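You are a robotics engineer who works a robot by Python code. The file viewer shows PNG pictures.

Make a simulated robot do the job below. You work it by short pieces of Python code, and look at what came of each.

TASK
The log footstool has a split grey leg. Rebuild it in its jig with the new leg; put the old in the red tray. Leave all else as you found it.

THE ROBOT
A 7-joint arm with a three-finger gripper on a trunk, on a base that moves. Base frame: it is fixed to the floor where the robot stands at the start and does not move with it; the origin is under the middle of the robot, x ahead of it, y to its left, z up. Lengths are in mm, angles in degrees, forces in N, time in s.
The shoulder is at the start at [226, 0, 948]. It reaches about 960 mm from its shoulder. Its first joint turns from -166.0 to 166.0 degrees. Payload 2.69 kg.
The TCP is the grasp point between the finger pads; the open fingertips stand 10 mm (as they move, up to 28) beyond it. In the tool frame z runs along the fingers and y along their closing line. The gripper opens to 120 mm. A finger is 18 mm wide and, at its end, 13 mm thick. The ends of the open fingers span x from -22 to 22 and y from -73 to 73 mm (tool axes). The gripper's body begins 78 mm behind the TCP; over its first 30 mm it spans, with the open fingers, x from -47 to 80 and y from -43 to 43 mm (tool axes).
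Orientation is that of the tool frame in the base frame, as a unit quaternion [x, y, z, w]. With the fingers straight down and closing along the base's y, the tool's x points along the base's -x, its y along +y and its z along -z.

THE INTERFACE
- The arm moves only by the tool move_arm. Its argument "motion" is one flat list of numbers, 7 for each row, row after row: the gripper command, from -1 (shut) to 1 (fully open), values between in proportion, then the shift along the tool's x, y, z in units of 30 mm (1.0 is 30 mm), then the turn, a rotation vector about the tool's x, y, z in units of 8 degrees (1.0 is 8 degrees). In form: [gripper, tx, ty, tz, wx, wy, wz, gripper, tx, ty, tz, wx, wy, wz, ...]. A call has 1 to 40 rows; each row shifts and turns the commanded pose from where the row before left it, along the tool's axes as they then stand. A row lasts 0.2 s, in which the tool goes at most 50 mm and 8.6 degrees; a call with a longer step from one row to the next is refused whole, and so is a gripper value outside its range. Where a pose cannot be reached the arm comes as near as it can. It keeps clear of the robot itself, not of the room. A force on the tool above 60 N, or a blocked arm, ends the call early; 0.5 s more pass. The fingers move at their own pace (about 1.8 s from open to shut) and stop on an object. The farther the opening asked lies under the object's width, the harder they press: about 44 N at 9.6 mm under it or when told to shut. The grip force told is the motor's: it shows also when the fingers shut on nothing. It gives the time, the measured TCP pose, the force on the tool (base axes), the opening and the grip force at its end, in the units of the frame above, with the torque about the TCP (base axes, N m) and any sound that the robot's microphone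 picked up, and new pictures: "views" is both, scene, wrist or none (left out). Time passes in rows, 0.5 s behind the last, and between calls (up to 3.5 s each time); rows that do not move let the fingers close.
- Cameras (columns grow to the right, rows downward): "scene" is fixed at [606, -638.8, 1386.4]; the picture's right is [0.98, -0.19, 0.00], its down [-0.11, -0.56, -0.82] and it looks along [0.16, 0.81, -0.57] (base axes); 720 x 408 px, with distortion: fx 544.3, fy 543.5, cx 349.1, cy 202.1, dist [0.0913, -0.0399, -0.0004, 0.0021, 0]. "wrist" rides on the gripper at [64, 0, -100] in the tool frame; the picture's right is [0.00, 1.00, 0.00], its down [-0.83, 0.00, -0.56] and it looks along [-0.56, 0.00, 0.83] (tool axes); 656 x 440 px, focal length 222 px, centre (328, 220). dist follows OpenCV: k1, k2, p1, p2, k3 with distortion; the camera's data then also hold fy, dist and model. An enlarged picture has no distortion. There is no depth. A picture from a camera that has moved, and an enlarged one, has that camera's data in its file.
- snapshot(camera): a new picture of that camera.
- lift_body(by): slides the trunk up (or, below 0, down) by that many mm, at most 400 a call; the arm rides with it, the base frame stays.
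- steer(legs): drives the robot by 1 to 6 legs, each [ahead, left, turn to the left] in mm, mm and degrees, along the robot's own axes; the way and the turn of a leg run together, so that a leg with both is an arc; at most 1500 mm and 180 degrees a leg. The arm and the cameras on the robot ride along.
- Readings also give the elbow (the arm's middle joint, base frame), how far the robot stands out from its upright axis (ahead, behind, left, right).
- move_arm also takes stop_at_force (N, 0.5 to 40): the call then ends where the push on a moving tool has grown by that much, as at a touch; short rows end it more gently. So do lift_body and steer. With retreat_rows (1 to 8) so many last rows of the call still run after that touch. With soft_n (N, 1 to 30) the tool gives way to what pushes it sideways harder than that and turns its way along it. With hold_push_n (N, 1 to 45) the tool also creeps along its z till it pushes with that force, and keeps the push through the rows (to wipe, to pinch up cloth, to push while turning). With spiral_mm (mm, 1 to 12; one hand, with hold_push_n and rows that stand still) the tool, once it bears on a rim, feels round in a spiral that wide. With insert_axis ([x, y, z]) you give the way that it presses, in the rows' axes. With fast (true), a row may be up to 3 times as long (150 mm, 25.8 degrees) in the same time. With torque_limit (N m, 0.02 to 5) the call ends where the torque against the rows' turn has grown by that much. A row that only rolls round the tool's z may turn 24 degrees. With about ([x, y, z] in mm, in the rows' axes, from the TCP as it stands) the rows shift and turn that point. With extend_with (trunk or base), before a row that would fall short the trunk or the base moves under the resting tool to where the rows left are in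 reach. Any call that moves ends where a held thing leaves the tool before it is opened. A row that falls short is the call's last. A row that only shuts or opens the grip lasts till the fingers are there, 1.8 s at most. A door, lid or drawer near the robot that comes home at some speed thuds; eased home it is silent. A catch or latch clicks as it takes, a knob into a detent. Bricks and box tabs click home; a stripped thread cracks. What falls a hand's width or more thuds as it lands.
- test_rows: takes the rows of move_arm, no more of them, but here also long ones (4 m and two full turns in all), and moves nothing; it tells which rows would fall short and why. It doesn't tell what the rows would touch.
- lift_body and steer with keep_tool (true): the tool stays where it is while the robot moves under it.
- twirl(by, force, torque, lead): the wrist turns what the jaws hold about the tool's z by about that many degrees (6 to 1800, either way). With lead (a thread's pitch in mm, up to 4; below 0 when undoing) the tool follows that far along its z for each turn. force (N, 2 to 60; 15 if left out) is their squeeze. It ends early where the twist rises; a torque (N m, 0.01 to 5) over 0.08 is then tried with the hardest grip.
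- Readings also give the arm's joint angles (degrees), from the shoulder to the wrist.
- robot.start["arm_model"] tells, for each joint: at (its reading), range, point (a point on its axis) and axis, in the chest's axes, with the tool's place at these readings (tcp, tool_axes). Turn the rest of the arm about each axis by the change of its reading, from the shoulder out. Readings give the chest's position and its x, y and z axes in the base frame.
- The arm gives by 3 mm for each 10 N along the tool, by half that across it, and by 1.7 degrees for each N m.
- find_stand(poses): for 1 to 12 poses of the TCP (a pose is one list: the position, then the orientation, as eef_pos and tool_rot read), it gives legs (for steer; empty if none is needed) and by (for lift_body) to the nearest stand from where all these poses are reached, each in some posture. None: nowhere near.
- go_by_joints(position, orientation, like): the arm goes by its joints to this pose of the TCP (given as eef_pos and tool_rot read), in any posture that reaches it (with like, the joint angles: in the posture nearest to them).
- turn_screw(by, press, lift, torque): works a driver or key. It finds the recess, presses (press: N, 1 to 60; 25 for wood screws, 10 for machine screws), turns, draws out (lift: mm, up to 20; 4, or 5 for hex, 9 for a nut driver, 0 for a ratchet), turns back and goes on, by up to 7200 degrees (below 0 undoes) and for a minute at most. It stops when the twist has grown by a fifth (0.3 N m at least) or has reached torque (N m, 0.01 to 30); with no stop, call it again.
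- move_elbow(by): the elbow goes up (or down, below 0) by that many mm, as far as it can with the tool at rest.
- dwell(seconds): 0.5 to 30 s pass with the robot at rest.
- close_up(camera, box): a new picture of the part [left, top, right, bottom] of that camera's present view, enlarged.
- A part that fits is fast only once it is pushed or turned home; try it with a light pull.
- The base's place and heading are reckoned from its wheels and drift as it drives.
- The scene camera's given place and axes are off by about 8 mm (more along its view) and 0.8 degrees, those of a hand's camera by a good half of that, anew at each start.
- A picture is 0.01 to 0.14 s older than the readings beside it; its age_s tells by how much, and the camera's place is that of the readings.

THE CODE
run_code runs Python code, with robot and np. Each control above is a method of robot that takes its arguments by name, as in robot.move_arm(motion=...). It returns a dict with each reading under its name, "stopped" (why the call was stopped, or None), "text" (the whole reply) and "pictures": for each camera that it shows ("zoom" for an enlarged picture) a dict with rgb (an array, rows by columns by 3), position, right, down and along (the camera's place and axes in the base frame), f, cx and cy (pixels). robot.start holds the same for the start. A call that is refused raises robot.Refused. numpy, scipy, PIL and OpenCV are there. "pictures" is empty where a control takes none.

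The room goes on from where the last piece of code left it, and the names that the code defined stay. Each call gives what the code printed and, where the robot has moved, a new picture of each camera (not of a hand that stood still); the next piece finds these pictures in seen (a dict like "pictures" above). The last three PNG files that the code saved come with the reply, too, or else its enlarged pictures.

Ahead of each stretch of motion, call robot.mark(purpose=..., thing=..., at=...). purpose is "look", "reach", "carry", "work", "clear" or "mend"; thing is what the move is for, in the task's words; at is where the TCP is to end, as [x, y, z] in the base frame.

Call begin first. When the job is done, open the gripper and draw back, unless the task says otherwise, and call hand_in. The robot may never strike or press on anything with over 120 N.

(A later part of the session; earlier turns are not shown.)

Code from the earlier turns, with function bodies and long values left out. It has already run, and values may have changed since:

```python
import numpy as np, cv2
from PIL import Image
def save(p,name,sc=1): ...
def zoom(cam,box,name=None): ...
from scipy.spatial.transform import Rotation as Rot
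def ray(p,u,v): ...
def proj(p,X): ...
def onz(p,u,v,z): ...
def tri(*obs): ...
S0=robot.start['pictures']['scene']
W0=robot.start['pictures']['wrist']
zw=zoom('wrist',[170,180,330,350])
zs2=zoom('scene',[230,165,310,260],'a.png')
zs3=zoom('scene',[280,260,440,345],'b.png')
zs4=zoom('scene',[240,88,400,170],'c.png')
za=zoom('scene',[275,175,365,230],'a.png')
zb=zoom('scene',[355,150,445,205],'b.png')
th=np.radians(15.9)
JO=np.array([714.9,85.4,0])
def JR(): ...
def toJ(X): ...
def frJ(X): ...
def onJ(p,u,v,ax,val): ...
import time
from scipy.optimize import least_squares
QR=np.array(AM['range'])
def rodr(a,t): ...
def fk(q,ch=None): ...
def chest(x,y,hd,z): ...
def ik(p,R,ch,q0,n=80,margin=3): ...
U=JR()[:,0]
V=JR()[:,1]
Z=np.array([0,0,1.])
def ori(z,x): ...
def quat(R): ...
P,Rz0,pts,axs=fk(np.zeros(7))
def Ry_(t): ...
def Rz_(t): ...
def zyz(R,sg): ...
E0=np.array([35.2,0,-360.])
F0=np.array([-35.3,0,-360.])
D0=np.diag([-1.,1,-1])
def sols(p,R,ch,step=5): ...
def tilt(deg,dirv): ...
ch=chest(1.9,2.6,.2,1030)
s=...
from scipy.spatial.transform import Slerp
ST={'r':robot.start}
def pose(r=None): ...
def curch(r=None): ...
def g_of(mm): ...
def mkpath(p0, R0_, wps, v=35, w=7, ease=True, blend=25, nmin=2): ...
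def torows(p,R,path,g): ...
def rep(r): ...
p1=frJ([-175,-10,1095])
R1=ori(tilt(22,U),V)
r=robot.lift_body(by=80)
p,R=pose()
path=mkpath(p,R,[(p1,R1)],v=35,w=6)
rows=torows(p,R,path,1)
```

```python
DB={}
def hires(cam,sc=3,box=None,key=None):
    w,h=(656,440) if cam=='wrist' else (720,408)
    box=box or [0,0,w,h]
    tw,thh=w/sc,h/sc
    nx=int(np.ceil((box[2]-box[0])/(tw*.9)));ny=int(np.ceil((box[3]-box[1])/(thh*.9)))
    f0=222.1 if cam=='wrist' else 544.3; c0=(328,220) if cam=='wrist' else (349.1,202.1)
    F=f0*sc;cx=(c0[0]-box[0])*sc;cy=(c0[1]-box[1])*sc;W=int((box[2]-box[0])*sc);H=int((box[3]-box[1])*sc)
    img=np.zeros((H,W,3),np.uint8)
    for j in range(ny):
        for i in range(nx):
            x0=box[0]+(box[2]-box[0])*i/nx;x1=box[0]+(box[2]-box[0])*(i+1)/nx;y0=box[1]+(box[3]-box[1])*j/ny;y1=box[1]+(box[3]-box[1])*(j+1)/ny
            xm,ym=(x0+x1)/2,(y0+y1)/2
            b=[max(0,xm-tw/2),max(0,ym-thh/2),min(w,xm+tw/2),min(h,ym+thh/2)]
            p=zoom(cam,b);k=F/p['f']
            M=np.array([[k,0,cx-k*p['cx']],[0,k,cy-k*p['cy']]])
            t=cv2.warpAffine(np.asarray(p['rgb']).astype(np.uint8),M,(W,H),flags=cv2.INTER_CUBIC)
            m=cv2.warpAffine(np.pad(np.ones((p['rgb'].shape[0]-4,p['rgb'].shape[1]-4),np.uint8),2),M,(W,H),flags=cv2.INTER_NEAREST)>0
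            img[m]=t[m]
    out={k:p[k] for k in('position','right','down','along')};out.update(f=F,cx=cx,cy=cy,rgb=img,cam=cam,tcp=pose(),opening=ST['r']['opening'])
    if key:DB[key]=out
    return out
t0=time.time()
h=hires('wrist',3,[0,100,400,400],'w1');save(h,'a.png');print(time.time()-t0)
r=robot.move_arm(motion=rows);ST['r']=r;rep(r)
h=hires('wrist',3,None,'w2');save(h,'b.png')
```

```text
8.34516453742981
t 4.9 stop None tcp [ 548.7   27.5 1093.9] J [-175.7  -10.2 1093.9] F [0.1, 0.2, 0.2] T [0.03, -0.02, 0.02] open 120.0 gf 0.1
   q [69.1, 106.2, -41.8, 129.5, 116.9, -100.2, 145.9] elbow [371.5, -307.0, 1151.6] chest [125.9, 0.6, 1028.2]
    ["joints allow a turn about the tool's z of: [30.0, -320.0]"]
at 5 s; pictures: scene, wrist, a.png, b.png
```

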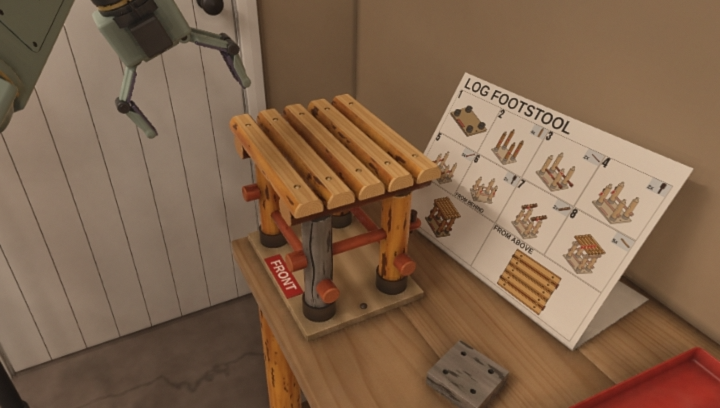

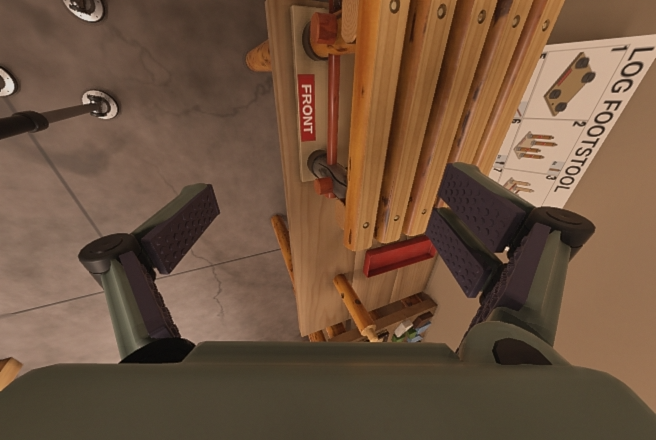

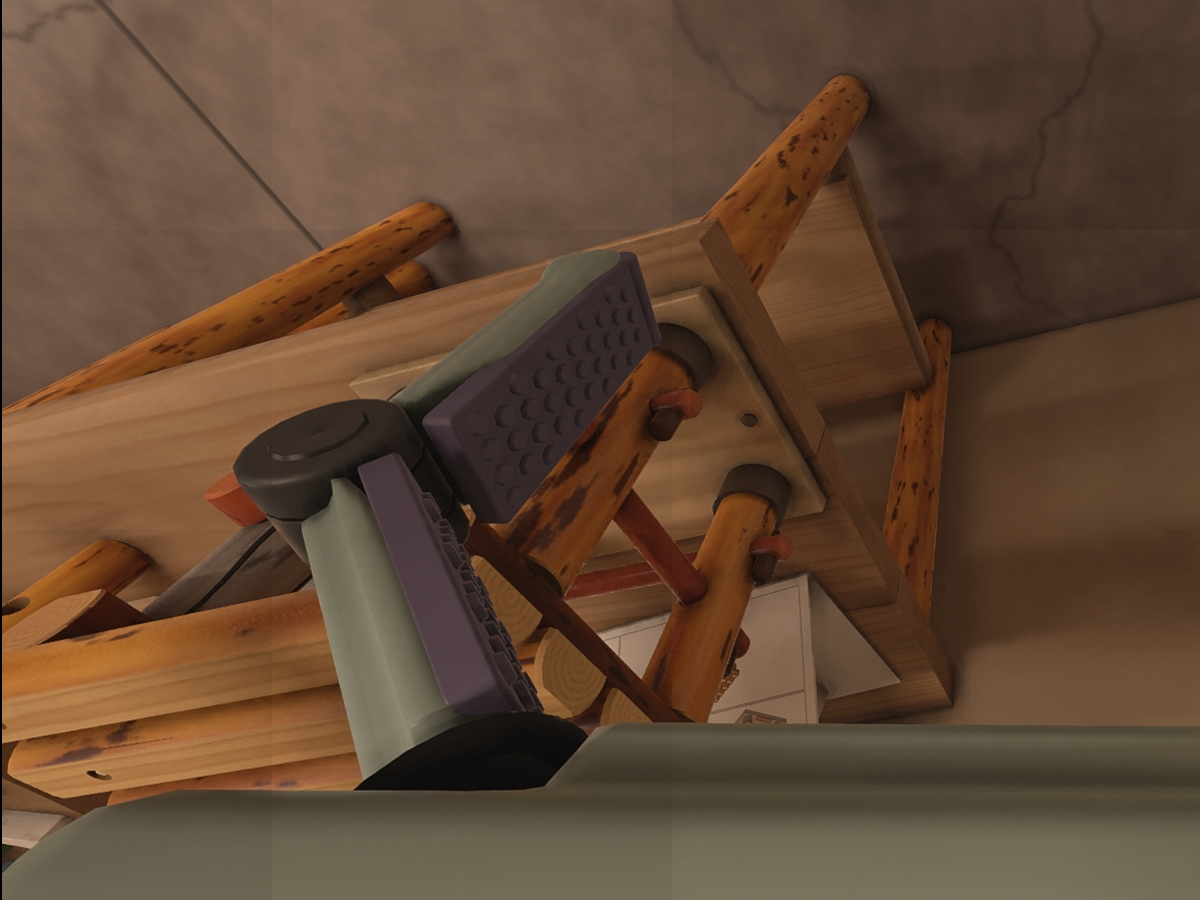

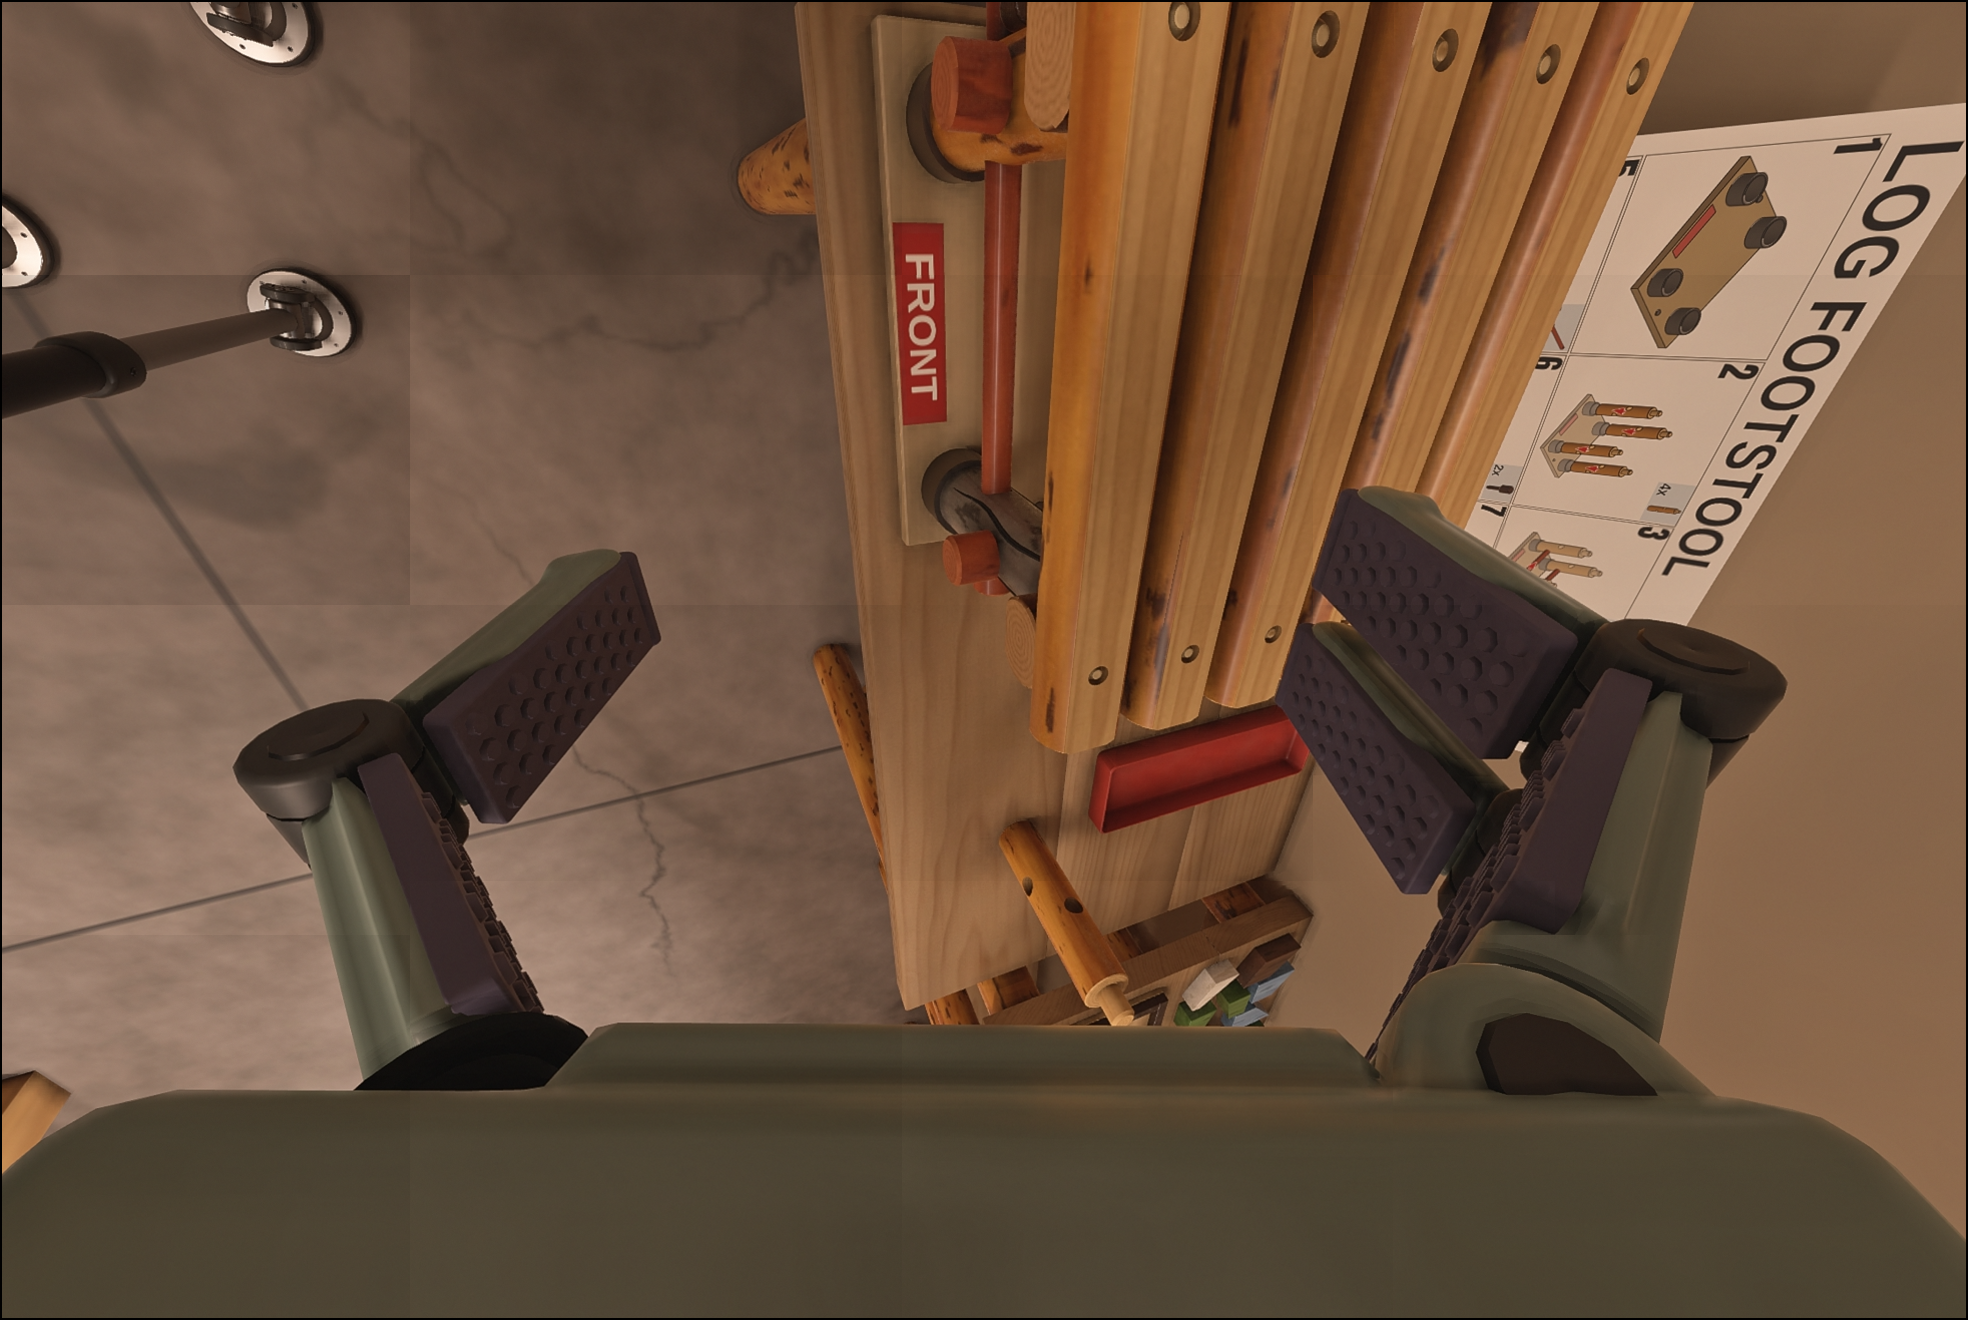

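```python
w2=DB['w2']
for n,(a,b,z) in dict(tabFR=(905,1008,740),tabRR=(1270,875,740),tabF=(860,600,740),tabF2=(797,5,740),leg=(1018,838,740),tr1=(1102,832,765),tr2=(1098,755,765),tr3=(1305,768,765),tr4=(1285,706,765),tr1b=(1089,815,740),
  foot1=(303,312,0),foot2=(260,10,0),foot3=(0,243,0),tleg=(828,655,0),tleg2=(770,180,0),jFL=(873,17,755),jFR=(905,545,755)).items():
    X=onz(w2,a,b,z);print(n,X,toJ(X))
hs=hires('scene',3,[200,60,720,408],'s2')
for n,o in dict(h1=[(za,188,86),(w2,1098,675)],h2=[(za,424,24),(w2,1190,653)],h3=[(zb,53,152),(w2,1273,634)],l2=[(zs4,159,161),(w2,1325,33)],l3=[(zs4,277,136),(w2,1445,50)],l4=[(zs4,391,113),(w2,1548,64)],l5=[(zs4,501,90),(w2,1638,76)],jFL=[(zs2,265,298),(w2,873,17)],jFR=[(zs3,124,352),(w2,905,545)]).items():
    X,e=tri(*o);print(n,toJ(X),e)
zf1=zoom('scene',[95,60,185,145],'a.png');zf2=zoom('scene',[185,20,275,100],'b.png');zl=zoom('wrist',[300,240,440,345],'c.png')
```

```text
tabFR [ 794.9 -672.3  740. ] [-130.6 -750.6  740. ]
tabRR [1349.8 -533.5  740. ] [ 441.1 -769.1  740. ]
tabF [ 640.1 -127.8  740. ] [-130.4 -184.5  740. ]
tabF2 [551.8 187.2 740. ] [-129.   142.5  740. ]
leg [ 866.1 -398.9  740. ] [  12.7 -507.2  740. ]
tr1 [ 954.2 -376.3  765. ] [ 103.6 -509.6  765. ]
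tr2 [ 903.5 -266.7  765. ] [  85.  -390.4  765. ]
tr3 [1236.9 -301.1  765. ] [ 396.2 -514.7  765. ]
tr4 [1137.3 -207.3  765. ] [ 326.1 -397.2  765. ]
tr1b [ 950.9 -373.9  740. ] [ 101.1 -506.4  740. ]
foot1 [ 103.4 -135.9    0. ] [-648.7  -45.3    0. ]
foot2 [112.5 160.1   0. ] [-558.9  236.8    0. ]
foot3 [-136.9 -127.     0. ] [-877.5   29.1    0. ]
tleg [ 835.4 -604.3    0. ] [ -73.1 -696.3    0. ]
tleg2 [633.6 166.5   0. ] [-55.9 100.3   0. ]
jFL [585.2 192.2 755. ] [-95.4 138.2 755. ]
jFR [660.  -74.8 755. ] [ -96.6 -139.   755. ]
h1 [-87.2 -98.7 996.6] [3.3, 3.3]
h2 [-41.6 -98.7 996.7] [3.0, 3.0]
h3 [  3.8 -99.2 996.8] [2.8, 2.8]
l2 [ -43.5   97.  1000. ] [3.3, 3.3]
l3 [   1.4   96.5 1000.3] [3.0, 3.0]
l4 [ 46.7  96.2 999.9] [2.9, 2.9]
l5 [ 92.2  95.9 999.7] [2.7, 2.7]
jFL [-100.4  137.8  757.3] [4.2, 4.2]
jFR [-100.1 -138.1  756. ] [3.1, 3.1]
at 5 s; pictures: a.png, b.png, c.png
```

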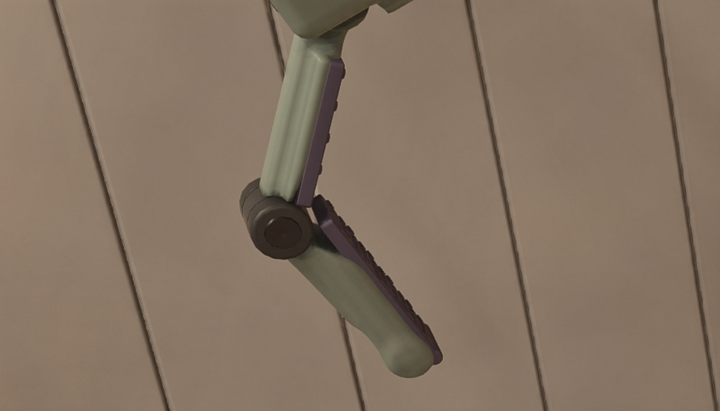

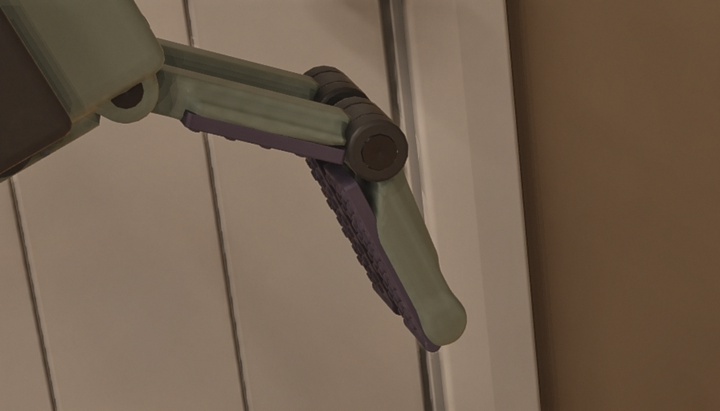

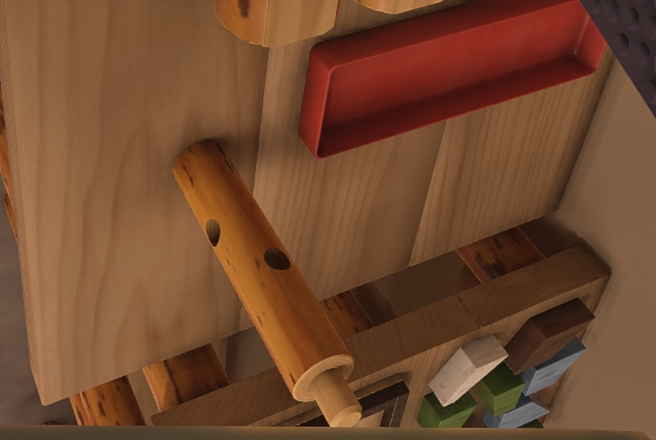

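```python
def mount(p,tcp):
    C=np.array([p['right'],p['down'],p['along']]).T
    return tcp[1].T@(np.array(p['position'])-tcp[0]), tcp[1].T@C
np.set_printoptions(precision=4,suppress=True)
print(mount(W0,pose(robot.start)));print(mount(DB['w1'],DB['w1']['tcp']));print(mount(w2,w2['tcp']));print(ST['r']['tool_rot'])
np.set_printoptions(precision=1,suppress=True)
def draw(p,lines=(),pts=(),name='a.png',box=None,sc=1,grid=0):
    im=np.ascontiguousarray(np.asarray(p['rgb']).astype(np.uint8))
    x0=y0=0
    if box is not None: x0,y0,x1,y1=[int(b) for b in box];x0=max(x0,0);y0=max(y0,0);im=im[y0:y1,x0:x1].copy()
    else: im=im.copy()
    if sc!=1: im=cv2.resize(im,None,fx=sc,fy=sc,interpolation=cv2.INTER_CUBIC)
    def f(X): return ((proj(p,X)-[x0,y0]+.5)*sc-.5)
    for L in lines:
        L=np.atleast_2d(L)
        if ((L-p['position'])@np.array(p['along'])).min()<5: continue
        cv2.polylines(im,[np.round(f(L)*16).astype(np.int32)],False,(0,255,255),1,cv2.LINE_AA,4)
    for X in pts:
        a=f(X)[0]
        if np.abs(a).max()<1e4: cv2.drawMarker(im,(int(round(a[0])),int(round(a[1]))),(0,255,0),cv2.MARKER_CROSS,9,1)
    if name: Image.fromarray(im).save(name)
    return im
def tl(X,tcp=None):
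    p,R=tcp or pose();return np.asarray(X,float)@R.T+p
fp=[tl([x,y,10]) for x,y in[(9,-60),(-9,-60),(22,60),(4,60),(-4,60),(-22,60)]]
zA=zoom('wrist',[130,175,240,280]);zB=zoom('wrist',[415,155,535,305])
a=draw(zA,pts=fp,name=None);b=draw(zB,pts=fp,name=None);Image.fromarray(np.hstack([a,b])).save('a.png')
print(proj(zA,fp),proj(zB,fp))
draw(DB['w1'],name='b.png',box=[560,280,860,620],sc=3)
zP=zoom('scene',[385,195,445,245],'c.png')
```

```text
(array([  62. ,    0.6, -100.3]), array([[ 0.005 , -0.832 , -0.5549],
       [ 1.    ,  0.0037,  0.0036],
       [-0.001 , -0.5549,  0.832 ]]))
(array([  65.2,    0.9, -100.2]), array([[ 0.0039, -0.8315, -0.5556],
       [ 1.    ,  0.0044,  0.0004],
       [ 0.0022, -0.5556,  0.8315]]))
(array([ 67.2141,   1.4852, -99.9634]), array([[ 0.003 , -0.8306, -0.5568],
       [ 1.    ,  0.003 ,  0.0008],
       [ 0.001 , -0.5568,  0.8306]]))
[0.59, 0.784, 0.155, 0.114]
[[ 464.1   90.3]
 [ 498.5  201.8]
 [1394.2    1.1]
 [1356.8  125.8]
 [1342.   175.2]
 [1312.2  274.8]] [[-427.4  121.9]
 [-403.3  199.9]
 [ 223.7   59.4]
 [ 197.5  146.8]
 [ 187.2  181.3]
 [ 166.3  251. ]]
at 5 s; pictures: a.png, b.png, c.png
```

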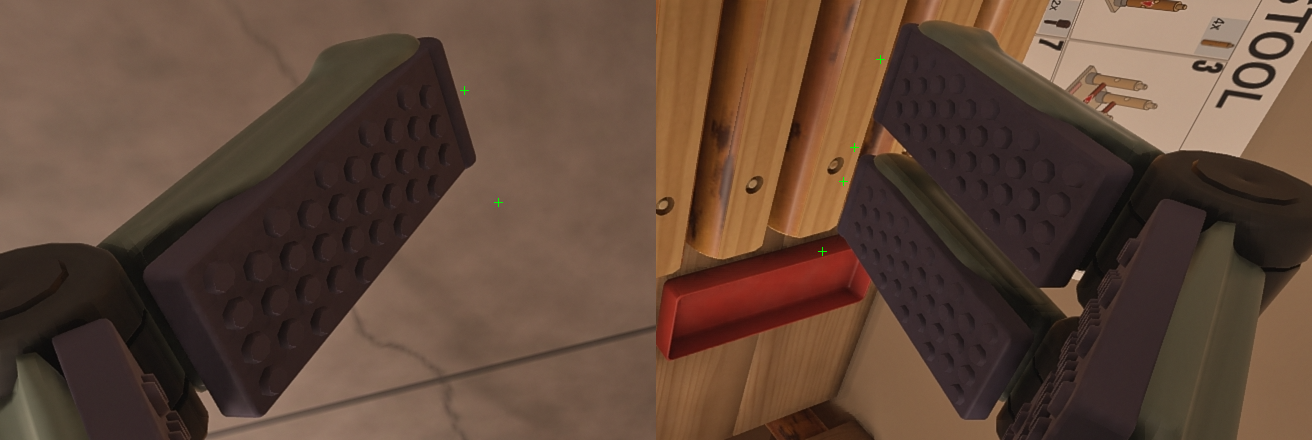

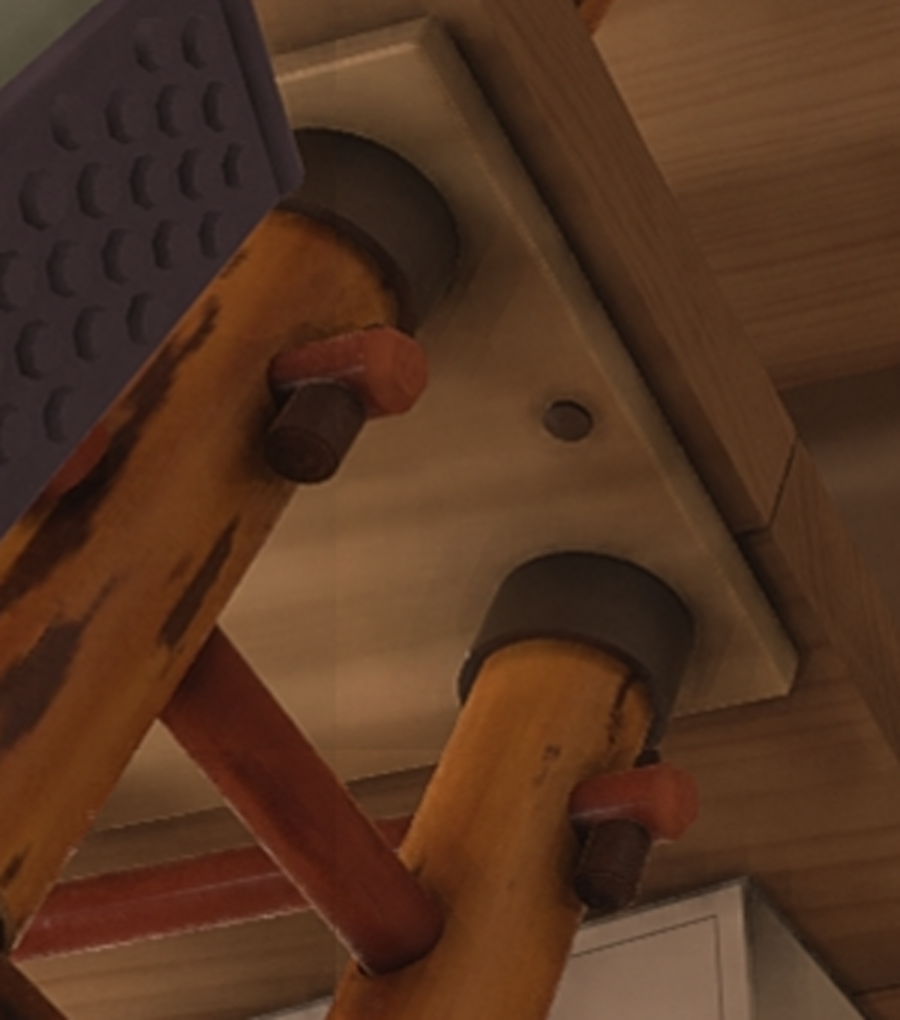

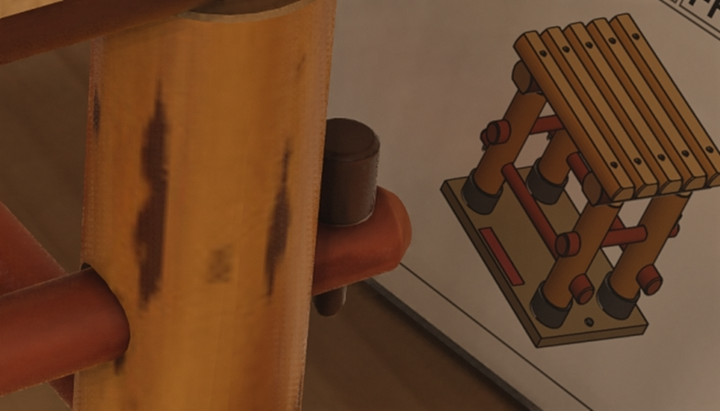

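```python
np.set_printoptions(precision=4,suppress=True)
for i in range(2):
    r=robot.snapshot(camera='wrist');print(r['text']);print(r.keys());p=r['pictures']['wrist'];print(p['position'],p['right'],p['down'],p['along'])
print(seen['wrist']['position'],w2['position'])
print(ST['r']['text'])
print(fk(ST['r']['joint angles'],curch())[:2], p1,R1)
np.set_printoptions(precision=1,suppress=True)
```

```text
taken
dict_keys(['stopped', 'text', 'taken', 'pictures'])
[ 495.2   81.6 1187.3] [0.8895 0.2586 0.3767] [ 0.0319 -0.8576  0.5133] [ 0.4558 -0.4445 -0.7711]
taken
dict_keys(['stopped', 'text', 'taken', 'pictures'])
[ 495.2   81.6 1187.3] [0.8895 0.2586 0.3767] [ 0.0319 -0.8576  0.5133] [ 0.4558 -0.4445 -0.7711]
[ 495.2   81.6 1187.3] [ 495.2   81.6 1187.3]
time_s: 4.9
eef_pos: [548.7, 27.5, 1093.9]
tool_rot: [0.59, 0.784, 0.155, 0.114]
force: [0.1, 0.2, 0.2]
wrist_torque: [0.03, -0.02, 0.02]
opening: 120.0
grip_force: 0.1
joint angles: [69.1, 106.2, -41.8, 129.5, 116.9, -100.2, 145.9]
elbow: [371.5, -307.0, 1151.6]
joints allow a turn about the tool's z of: [30.0, -320.0]
trunk travel left (down, up): [-605.0, 8.0]
robot x, y, heading: [1.9, 2.6, 0.2]
stands out: [623.0, 306.0, 306.0, 374.0]
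chest position: [125.9, 0.6, 1028.2]
chest axes: [[1.0, 0.0, -0.0001], [0.0, 1.0, 0.0001], [0.0001, -0.0001, 1.0]]
(array([ 548.9276,   28.7295, 1094.2976]), array([[-0.2737,  0.8919,  0.3601],
       [ 0.9618,  0.252 ,  0.1068],
       [ 0.0045,  0.3756, -0.9268]])) [ 549.3349   27.8397 1095.    ] [[-0.274   0.8917  0.3603]
 [ 0.9617  0.254   0.1026]
 [ 0.      0.3746 -0.9272]]
at 5 s; pictures: none, as the robot has not moved
```

```python
def sheet(items,name='a.png',cols=4,half=30,sc=4):
    # items: (pic,u,v,label); crop centred at rounded (u,v)
    T=[]
    for p,u,v,l in items:
        im=np.asarray(p['rgb']).astype(np.uint8)
        M=np.array([[sc,0,half*sc-sc*u],[0,sc,half*sc-sc*v]],float)
        t=cv2.warpAffine(im,M,(2*half*sc,2*half*sc),flags=cv2.INTER_CUBIC)
        t=np.clip(t.astype(float)*1.3,0,255).astype(np.uint8)
        c=half*sc
        for d in[(1,0),(-1,0),(0,1),(0,-1)]: cv2.line(t,(c+3*d[0],c+3*d[1]),(c+12*d[0],c+12*d[1]),(0,255,0),1)
        cv2.putText(t,l,(3,14),cv2.FONT_HERSHEY_SIMPLEX,.5,(255,255,255),1);t[:,-1]=0;t[-1]=0;T.append(t)
    while len(T)%cols:T.append(T[0]*0)
    Image.fromarray(np.vstack([np.hstack(T[i:i+cols]) for i in range(0,len(T),cols)])).save(name)
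w1=DB['w1']
OB={'w2':dict(l1=(1184,17),l2=(1325,33),l3=(1445,50),l4=(1548,64),l5=(1638,76),h1=(1098,675),h2=(1190,653),h3=(1273,634),jFL=(873,17),jFR=(905,545),f1=(893,223),f2=(943,224),f3=(946,421),f4=(905,424),shTL=(1968,103),sh1=(1890,135)),
    'w1':dict(jFL=(703,288),jRL=(825,508),jFR=(350,383),tFL=(701,236),scL=(749,420),h2=(98,775),shBL=(808,573))}
sheet([(DB[k],*v,k+n) for k in OB for n,v in OB[k].items()],cols=6,half=25)
save(DB['s2'],'b.png')
```

```text
at 5 s; pictures: a.png, b.png
```

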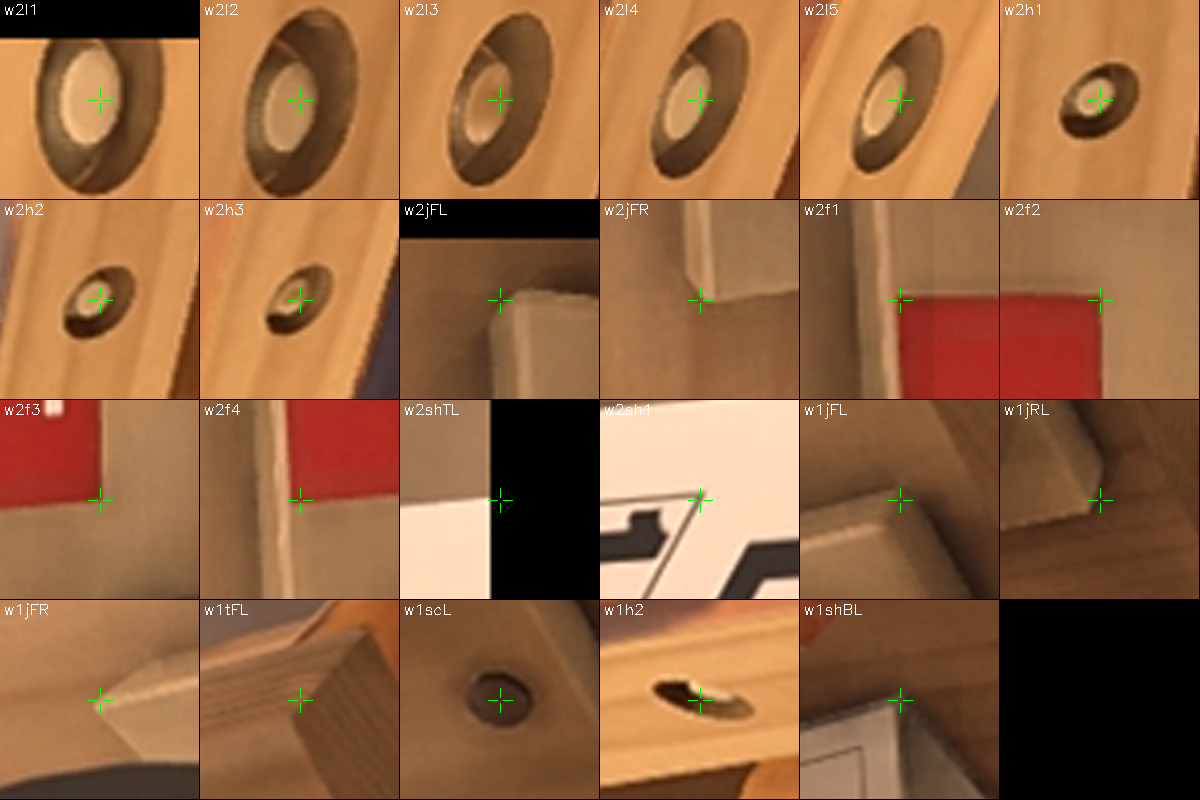

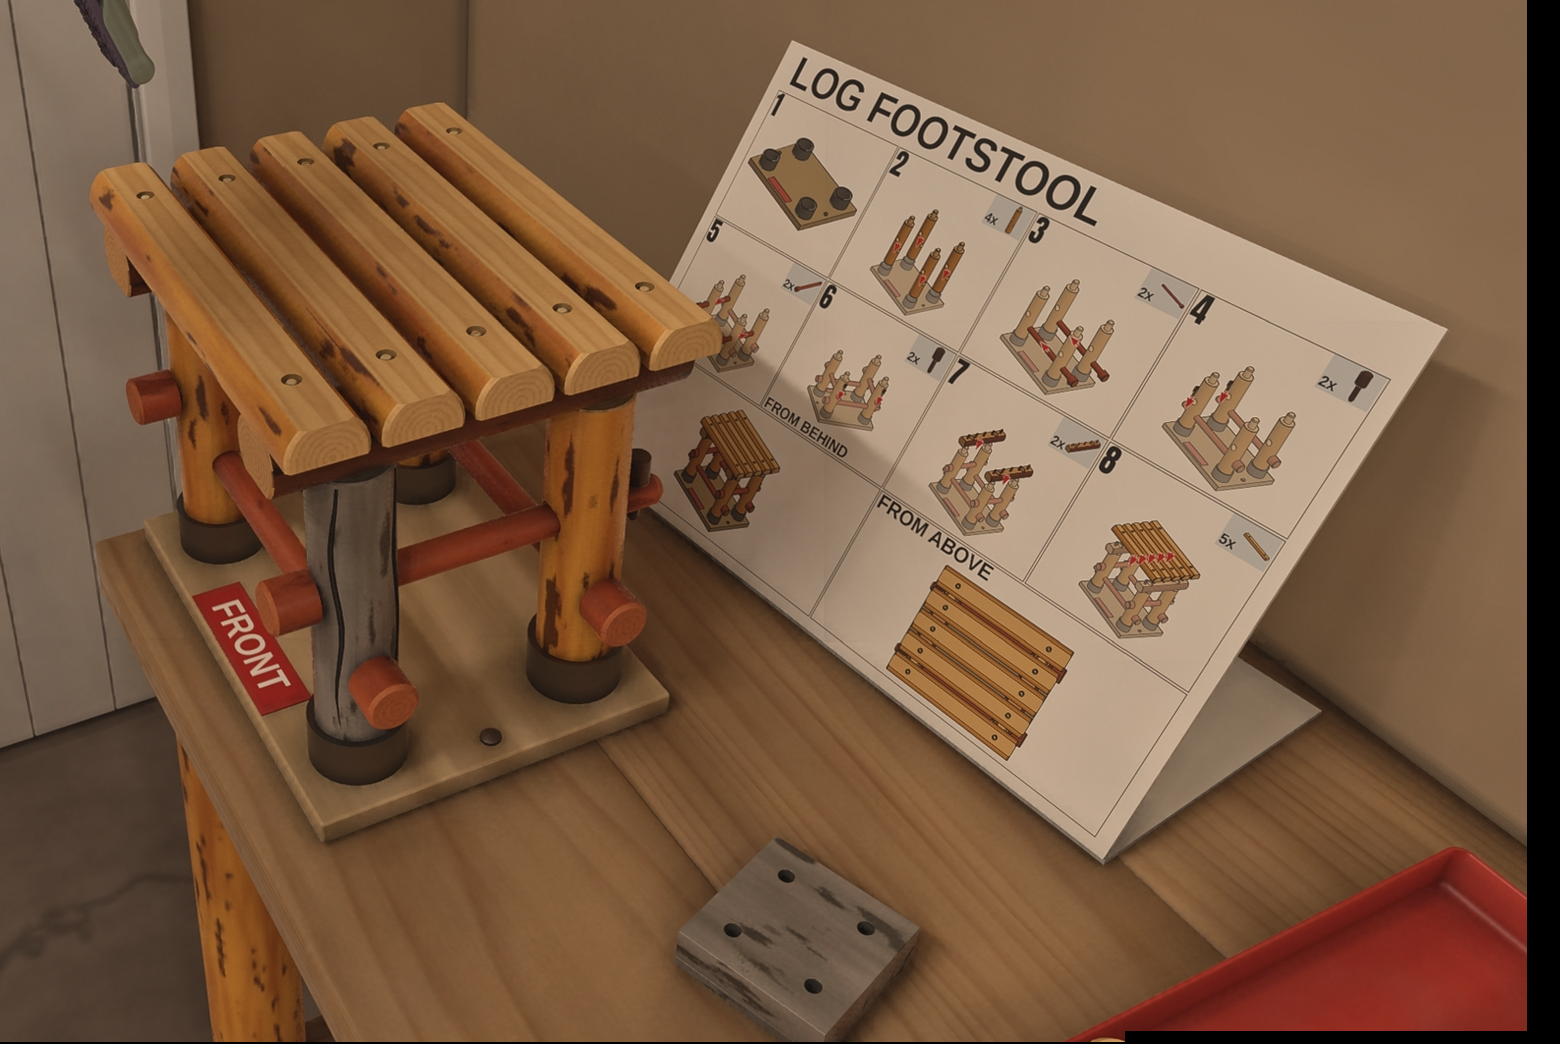

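```python
OB['w2'].pop('shTL');OB['w2'].update(l1=(1184,16),jFL=(877,16),jFR=(907,545),f1=(892,222),f2=(943,222.5),f4=(903,424),sh1=(1890,134),sh2=(1644,155))
OB['w1'].update(jFL=(701,295),jRL=(823,511),jFR=(349,385),tFL=(699,239),h2=(99,775),shBL=(807,573))
OB['s2']=dict(l1=(145,195),l2=(227,178),l3=(305,161),l4=(381,146),l5=(454,131),h1=(291,380),h2=(386,355),h3=(476,331),h4=(562,309),h5=(645,287),jFL=(144,519),jFR=(321,824),jRR=(669,693),jFRb=(324,841),jRRb=(668,711),
  f1=(192,595),f2=(236,582),f3=(310,698),f4=(265,714),tFL=(96,542),scR=(491,736),sh1=(779,91),sh2=(712,215))
DB['w0']=dict(zw,cam='wrist',tcp=pose(robot.start));OB['w0']=dict(jFL=(243,97),jRL=(372,303),scL=(296,221),tFL=(245,34),shBL=(358,357))
DB['w0']['cmd']=None;DB['w2']['cmd']=(p1,R1)
TOOLOB=[(zA,'w2',(439,40),(1,0,-1)),(zA,'w2',(475,163),(-1,0,-1)),(zB,'w2',(246,25),(1,13,1)),(zB,'w2',(219,117),(-1,13,1)),(zB,'w2',(204,157),(1,-13,1)),(zB,'w2',(182,228),(-1,-13,1)),(zf1,'w2',(441,357),(-1,0,-1)),(zf2,'w2',(433,350),(-1,-13,1))]
C_NOM=np.array([[0,1,0],[-.8305,0,-.557],[-.557,0,.8305]]).T;C_NOM=Rot.from_matrix(C_NOM).as_matrix()
CS0=Rot.from_matrix(np.array([S0['right'],S0['down'],S0['along']]).T).as_matrix()
PAR={} # name:(init,sigma)
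for i,(a,s) in enumerate(zip([64,0,-100,0,0,0],[4,4,5,.6,.6,.6])):PAR['m%d'%i]=(a,s)
for i,(a,s) in enumerate(zip([606,-638.8,1386.4,0,0,0],[8,10,10,1,1,1])):PAR['s%d'%i]=(a,s)
PAR.update(jx=(715,30),jy=(85,30),jt=(15.9,5),ztab=(740,30),jh=(15,3),ju=(103,10),jv=(138,10),zt=(996,30),pitch=(46,3),hv=(101,5),ty=(60,.7),tz=(10,1),tw=(8.7,.5),scv=(126,5),sch=(2,1))
FREE={}
def model(n,P):
    zj=P['ztab']+P['jh']
    if n[0] in'lh' and len(n)==2: return np.array([(int(n[1])-3)*P['pitch']+P.get('d'+n+'u',0),(1 if n[0]=='l' else -1)*P['hv']+P.get('dv'+n[1],0),P['zt']])
    if n[0]=='j': return np.array([(-1 if n[1]=='F' else 1)*P['ju'],(1 if n[2]=='L' else -1)*P['jv'],P['ztab'] if n.endswith('b') else zj])
    if n in('scL','scR'): return np.array([0,(1 if n[2]=='L' else -1)*P['scv'],zj+P['sch']])
    if n in EXTRA: return np.array(EXTRA[n](P),float)
    return np.array([P[n+'_0'],P[n+'_1'],P[n+'_2']])
EXTRA={'f1':lambda P:[P['fu0'],P['fv'],P['ztab']+P['jh']+.3],'f2':lambda P:[P['fu1'],P['fv'],P['ztab']+P['jh']+.3],'f3':lambda P:[P['fu1'],-P['fv'],P['ztab']+P['jh']+.3],'f4':lambda P:[P['fu0'],-P['fv'],P['ztab']+P['jh']+.3],
 'tFL':lambda P:[P['tu'],P['tv'],P['ztab']]}
PAR.update(fu0=(-100,10),fu1=(-75,10),fv=(55,10),tu=(-133,10),tv=(150,10))
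for k in '12345':
    PAR['dl'+k+'u']=(0,.3);PAR['dh'+k+'u']=(0,.3);PAR['dv'+k]=(0,.3)
for n,x in dict(sh1=(350,130,950),sh2=(300,130,880),shBL=(240,130,742)).items():
    for i in range(3):PAR[n+'_%d'%i]=(x[i],100)
def rv(a): return Rot.from_rotvec(np.radians(a)).as_matrix()
def tcp_prior(p):
    # mean of TCP reading, camera reading and the commanded pose
    C=Rot.from_matrix(np.array([p['right'],p['down'],p['along']]).T).as_matrix();Rc=C@C_NOM.T;pc=np.array(p['position'])-Rc@[64,0,-100]
    L=[(p['tcp'][0],p['tcp'][1],1.),(pc,Rc,.6)]+([(p['cmd'][0],p['cmd'][1],1.5)] if p.get('cmd') else [])
    w=np.array([l[2] for l in L]);w=w/w.sum()
    return sum(a*l[0] for a,l in zip(w,L)),Rot.from_matrix([l[1] for l in L]).mean(weights=w).as_matrix()
def camof(p,P,tcp=None):
    q=dict(p)
    if p.get('cam','scene' if abs(p['position'][1]+638.8)<.2 else 'wrist')=='scene':
        C=CS0@rv([P['s3'],P['s4'],P['s5']]);o=np.array([P['s0'],P['s1'],P['s2']])
    else:
        t,R=tcp;C=R@C_NOM@rv([P['m3'],P['m4'],P['m5']]);o=t+R@[P['m0'],P['m1'],P['m2']]
    q.update(position=o,right=C[:,0],down=C[:,1],along=C[:,2]);return q
def vtcp(k,P):
    t,R=DB[k]['prior'];return t+[P[k+'p%d'%i] for i in range(3)],R@rv([P[k+'p%d'%i] for i in range(3,6)])
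def BA(show=True):
    global PP,JO,th,U,V
    for k in OB:
        if DB[k]['cam']=='wrist':
            DB[k]['prior']=tcp_prior(DB[k])
            for i in range(6):PAR.setdefault(k+'p%d'%i,(0,.7 if i<3 else .12))
    N=list(PAR);x0=np.array([PAR[n][0] for n in N],float);sg=np.array([PAR[n][1] for n in N])
    def res(x,det=False):
        P=dict(zip(N,x));Rj=Rz_(np.radians(P['jt']));o=np.array([P['jx'],P['jy'],0]);out=[(x-x0)/sg];D={}
        for k in OB:
            c=camof(DB[k],P,vtcp(k,P) if DB[k]['cam']=='wrist' else None)
            X=np.array([model(n,P) for n in OB[k]])@Rj.T+o;e=proj(c,X)-np.array(list(OB[k].values()))
            s=np.array([2. if n[0] in 'jt' else 1. for n in OB[k]])[:,None];out.append((e/s).ravel());D[k]=dict(zip(OB[k],e))
        for j,(p,k,uv,(a,b,s)) in enumerate(TOOLOB):
            t=vtcp(k,P);c=camof(p,P,t);e=proj(c,t[0]+t[1]@[a*P['tw']+b,s*P['ty'],P['tz']])[0]-uv;out.append(e/4);D.setdefault('tool',{})[j]=e
        return D if det else np.concatenate(out)
    xs=np.array([PP.get(n,PAR[n][0]) for n in N]) if 'PP' in globals() else x0
    s=least_squares(res,xs,x_scale=sg,loss='soft_l1',f_scale=2);PP=dict(zip(N,s.x));sd=np.sqrt(np.diag(np.linalg.inv(s.jac.T@s.jac)))
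    JO=np.array([PP['jx'],PP['jy'],0]);th=np.radians(PP['jt']);U=JR()[:,0];V=JR()[:,1]
    if show:
        print(' '.join('%s=%.2f(%.2f)'%(n,PP[n],d) for n,d in zip(N,sd) if not(n[0]=='d' or (n[0]=='w' and 'p' in n))))
        for k,d in res(s.x,True).items():print(k,{n:tuple(np.round(e,1).tolist()) for n,e in d.items() if np.abs(e).max()>1.5},[round(PP.get(k+'p%d'%i,0),2) for i in range(6)])
BA()
```

```text
m0=59.15(0.52) m1=0.34(0.45) m2=-98.55(1.21) m3=0.21(0.14) m4=0.41(0.15) m5=-0.63(0.15) s0=613.93(3.26) s1=-647.31(3.18) s2=1389.44(2.02) s3=-0.13(0.11) s4=0.27(0.21) s5=-0.35(0.14) jx=728.09(1.20) jy=81.46(1.04) jt=16.04(0.22) ztab=736.54(2.02) jh=15.43(0.99) ju=105.01(0.56) jv=140.03(0.62) zt=993.40(1.31) pitch=46.28(0.23) hv=100.44(0.44) ty=60.61(0.41) tz=9.62(0.98) tw=8.83(0.26) scv=125.64(0.78) sch=1.70(0.74) fu0=-103.08(0.61) fu1=-74.49(0.54) fv=55.29(0.31) tu=-135.81(1.20) tv=152.03(1.23) sh1_0=322.26(1.75) sh1_1=95.94(0.80) sh1_2=976.09(1.62) sh2_0=276.22(1.59) sh2_1=90.44(0.79) sh2_2=901.44(1.78) shBL_0=169.74(9.73) shBL_1=98.34(6.39) shBL_2=755.57(8.28)
w2 {} [np.float64(-0.48), np.float64(0.01), np.float64(-0.07), np.float64(0.04), np.float64(-0.0), np.float64(0.02)]
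w1 {'jFL': (-2.2, -1.0), 'tFL': (1.7, -0.9)} [np.float64(-0.17), np.float64(0.37), np.float64(-0.31), np.float64(-0.1), np.float64(0.06), np.float64(-0.01)]
s2 {'jFRb': (-1.4, 3.1), 'jRRb': (-1.5, 1.0), 'f2': (1.6, -0.0), 'f4': (-2.7, 0.9), 'tFL': (-2.8, -1.2)} [0, 0, 0, 0, 0, 0]
w0 {'jFL': (-2.3, 4.9), 'tFL': (-2.9, 11.8)} [np.float64(0.62), np.float64(-0.35), np.float64(0.37), np.float64(0.09), np.float64(-0.04), np.float64(-0.06)]
tool {1: (0.1, -3.7), 5: (-0.2, 1.9), 6: (3.9, -0.9), 7: (-1.7, 0.6)} [0, 0, 0, 0, 0, 0]
at 5 s; pictures: none, as the robot has not moved
```

```python
def SC(p): return camof(dict(p,cam='scene'),PP)
def WC(p,k): return camof(dict(p,cam='wrist'),PP,vtcp(k,PP))
s2=SC(DB['s2']);c2=WC(w2,'w2');c1=WC(w1,'w1')
zj=PP['ztab']+PP['jh'];ZT=PP['ztab']
def pr(n,*a): print(n,onJ(*a))
pr('sockFR',SC(zs3),177,247,2,zj);pr('sockRR',SC(zs3),502,124,2,zj);pr('sockFL',SC(zs2),375,320,2,zj)
hv=PP['hv']
print('shortheadR',toJ(tri((s2,268,608),(c2,952,560))[0]),'L',toJ(tri((s2,138,401),(c2,946,82))[0]))
pr('shortR face',s2,268,608,1,-hv);pr('shortL face',s2,138,401,1,hv)
pr('longF face',s2,392,706,0,-66.5);pr('longR face',s2,626,626,0,66.5)
q=SC(zP)
for n,(a,b) in dict(pintop=(351,139),pintopR=(380,140),pinbot=(347,212),pintip=(329,308),railtip=(408,235),railtopedge=(385,187),railbot=(385,272),legR=(326,140),legL=(86,140),legR2=(305,400),legL2=(76,400),shoulder=(335,-5)).items(): pr(n,q,a,b,1,-hv)
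for n,(a,b) in dict(pintopF=(660,430),pinbotF=(667,414),railtipF=(695,404),pintopR=(761,574),railtipR=(787,547)).items(): pr(n,c1,a,b,0,-66.5 if n[-1]=='F' else 66.5)
for n,(a,b) in dict(b1=(777,838),b2=(919,928),b3=(677,935),hA=(786,876),hB=(866,928),hC=(733,930),hD=(814,986)).items(): pr(n,s2,a,b,2,ZT+25)
pr('b3bot',s2,678,962,2,ZT)
zl_=WC(zl,'w2')
pr('legbase',zl_,199,160,2,ZT)
print('legtop',toJ(tri((s2,1108,1047),(zl_,345,418))[0]))
for n,(a,b,z) in dict(tr1=(318,157,30),tr2=(313,47,30),tr3=(603,76,30),tr1b=(299,136,0),tr2b=(304,60,0),tabFR=(45,405,0),tabRR=(557,210,0)).items(): pr(n,zl_,a,b,2,ZT+z)
pr('trayRL',s2,1455,847,2,ZT+30);pr('trayL',s2,1075,1040,2,ZT+30);pr('sheetBR',s2,1104,863,2,ZT);pr('sheetBL',s2,650,520,2,ZT);pr('sheetTR',s2,1447,329,1,-330)
```

```text
sockFR [ -68.5 -104.8  752. ]
sockRR [  66.  -102.7  752. ]
sockFL [-67.9 100.8 752. ]
shortheadR [-111.4 -100.2  867.2] L [-110.   101.4  865.8]
shortR face [-111.2 -100.4  867.5]
shortL face [-109.8  100.4  866.7]
longF face [ -66.5 -144.1  820.7]
longR face [  66.5 -147.4  822. ]
pintop [  99.9 -100.4  889.8]
pintopR [ 106.7 -100.4  887.4]
pinbot [ 100.6 -100.4  872.2]
pintip [  98.4 -100.4  849.5]
railtip [ 115.7 -100.4  861.5]
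railtopedge [ 109.  -100.4  875.4]
railbot [ 111.  -100.4  854. ]
legR [  94.2 -100.4  891.4]
legL [  40.7 -100.4  908.7]
legR2 [  94.7 -100.4  827.7]
legL2 [  41.4 -100.4  847.2]
shoulder [  93.3 -100.4  924.9]
pintopF [-66.5 130.6 844.2]
pinbotF [-66.5 128.2 828.5]
railtipF [-66.5 145.1 824.5]
pintopR [ 66.5 130.  842.9]
railtipR [ 66.5 143.9 822.5]
b1 [  89.4 -258.4  761.5]
b2 [ 116.  -332.7  761.5]
b3 [  12.5 -284.6  761.5]
hA [  79.  -279.6  761.5]
hB [  93.8 -321.4  761.5]
hC [  37.5 -294.1  761.5]
hD [  52.2 -336.   761.5]
b3bot [  17.1 -282.6  736.5]
legbase [   5.3 -504.5  736.5]
legtop [   2.5 -497.8  957. ]
tr1 [  95.1 -506.5  766.5]
tr2 [  75.6 -385.1  766.5]
tr3 [ 392.6 -521.5  766.5]
tr1b [  95.7 -512.9  736.5]
tr2b [  90.4 -427.8  736.5]
tabFR [-133.9 -764.4  736.5]
tabRR [ 444.3 -762.9  736.5]
trayRL [ 380.3 -416.9  766.5]
trayL [ 133.7 -412.5  766.5]
sheetBR [ 244.  -330.5  736.5]
sheetBL [192.4  11.1 736.5]
sheetTR [ 354.1 -330.  1023.5]
at 5 s; pictures: none, as the robot has not moved
```

```python
def hdir(a): return U*np.cos(np.radians(a))+V*np.sin(np.radians(a))
def keyposes():
    Rs=ori(tilt(22,U),V)
    K={'s1':([-100,0,1005],Rs),'s1u':([-100,0,1050],Rs),'s5u':([83,0,1050],Rs),'R':([-90,-615,765],Rs),'Ru':([-90,-615,1030],Rs),'M':([-110,-300,765],Rs),
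     'bear':([0,-101,1020],ori(-Z,-U)),'bearS':([95,-190,775],ori(-Z,-U)),
     'pinR':([108,-101,900],ori(tilt(8,-hdir(25)),hdir(25))),'pinRu':([108,-101,950],ori(tilt(8,-hdir(25)),hdir(25))),'blk':([50,-294,800],ori(tilt(8,-hdir(25)),hdir(25))),
     'pinL':([-72,145,852],ori(tilt(25,-hdir(115)),hdir(115))),'pinLu':([-72,160,900],ori(tilt(25,-hdir(115)),hdir(115))),
     'sr0':([-110,-101,885],ori(-Z,-U)),'sr1':([-290,-101,885],ori(-Z,-U)),'srS':([30,-235,770],ori(-Z,-U)),
     'lr0':([-67,-145,840],ori(-Z,-V)),'lr1':([-67,-390,840],ori(-Z,-V)),'lrS':([-30,-400,770],ori(-Z,-V)),
     'leg':([-67,-101,980],ori(-Z,-U)),'nleg':([4,-502,1000],ori(-Z,-U)),'tray':([150,-465,780],ori(tilt(45,U),U)),'oleg':([-85,-101,920],ori(tilt(45,U),-U))}
    return {k:(frJ(a),b) for k,(a,b) in K.items()}
KP=keyposes()
def best(p,R,ch,zmin=1000):
    s=sols(p,R,ch,6)
    s=s[(s[:,1]>0)&(s[:,2]<0)&(s[:,5]<0)&(s[:,9]>zmin)]
    if len(s)==0:return None
    return s[np.argmax(s[:,10])]
def stand(us,vs,hd,z=1028):
    S=frJ([us,vs,0]);b=S[:2]-223.3*np.array([np.cos(np.radians(hd)),np.sin(np.radians(hd))]);return b,chest(b[0],b[1],hd,z)
print('shoulder now',toJ([225.9,0.6,0]))
for us in(-540,-500,-460):
  for vs in(-100,-170,-240,-310):
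    b,ch=stand(us,vs,0);o={k:best(*v,ch) for k,v in KP.items()}
    print(us,vs,b,{k:(None if s is None else round(s[10])) for k,s in o.items() if s is None or s[10]<10})
```

```text
shoulder now [-505.   61.    0.]
-540 -100 [  13.4 -163.8] {'s1': 8, 's1u': 10, 'pinR': 2, 'pinRu': 4, 'blk': 9, 'sr1': None, 'oleg': 4}
-540 -170 [  32.8 -231.1] {'s1': 2, 's1u': 4, 'pinR': None, 'pinRu': None, 'blk': 5, 'sr1': 1, 'oleg': 5}
-540 -240 [  52.1 -298.4] {'s1': None, 's1u': None, 'pinR': None, 'pinRu': None, 'blk': None, 'sr1': 5, 'oleg': 9}
-540 -310 [  71.4 -365.7] {'s1': None, 's1u': None, 'pinR': None, 'pinRu': None, 'blk': 6}
-500 -100 [  51.9 -152.8] {'s1': 5, 's1u': 6, 'pinR': 1, 'pinRu': None, 'blk': 6, 'sr1': None, 'oleg': None}
-500 -170 [  71.2 -220.1] {'s1': None, 's1u': None, 'pinR': 6, 'pinRu': 5, 'blk': None, 'sr1': None, 'oleg': None}
-500 -240 [  90.6 -287.3] {'s1': None, 's1u': None, 'M': 7, 'pinRu': 8, 'blk': 5, 'sr1': None, 'oleg': 3}
-500 -310 [ 109.9 -354.6] {'s1': None, 's1u': None, 'M': 6, 'pinRu': 8, 'sr1': 7}
-460 -100 [  90.3 -141.7] {'s1': 1, 's1u': 3, 'pinR': 8, 'pinRu': 6, 'blk': 2, 'pinLu': 9, 'sr1': None, 'oleg': None}
-460 -170 [ 109.7 -209. ] {'s1': None, 's1u': None, 'M': 4, 'blk': 2, 'sr1': None, 'oleg': None}
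-460 -240 [ 129.  -276.3] {'s1': 1, 's1u': None, 'M': 0, 'sr1': None, 'oleg': None}
-460 -310 [ 148.3 -343.6] {'s1': 3, 's1u': 1, 'M': None, 'sr1': 2, 'oleg': 5}
at 5 s; pictures: none, as the robot has not moved
```

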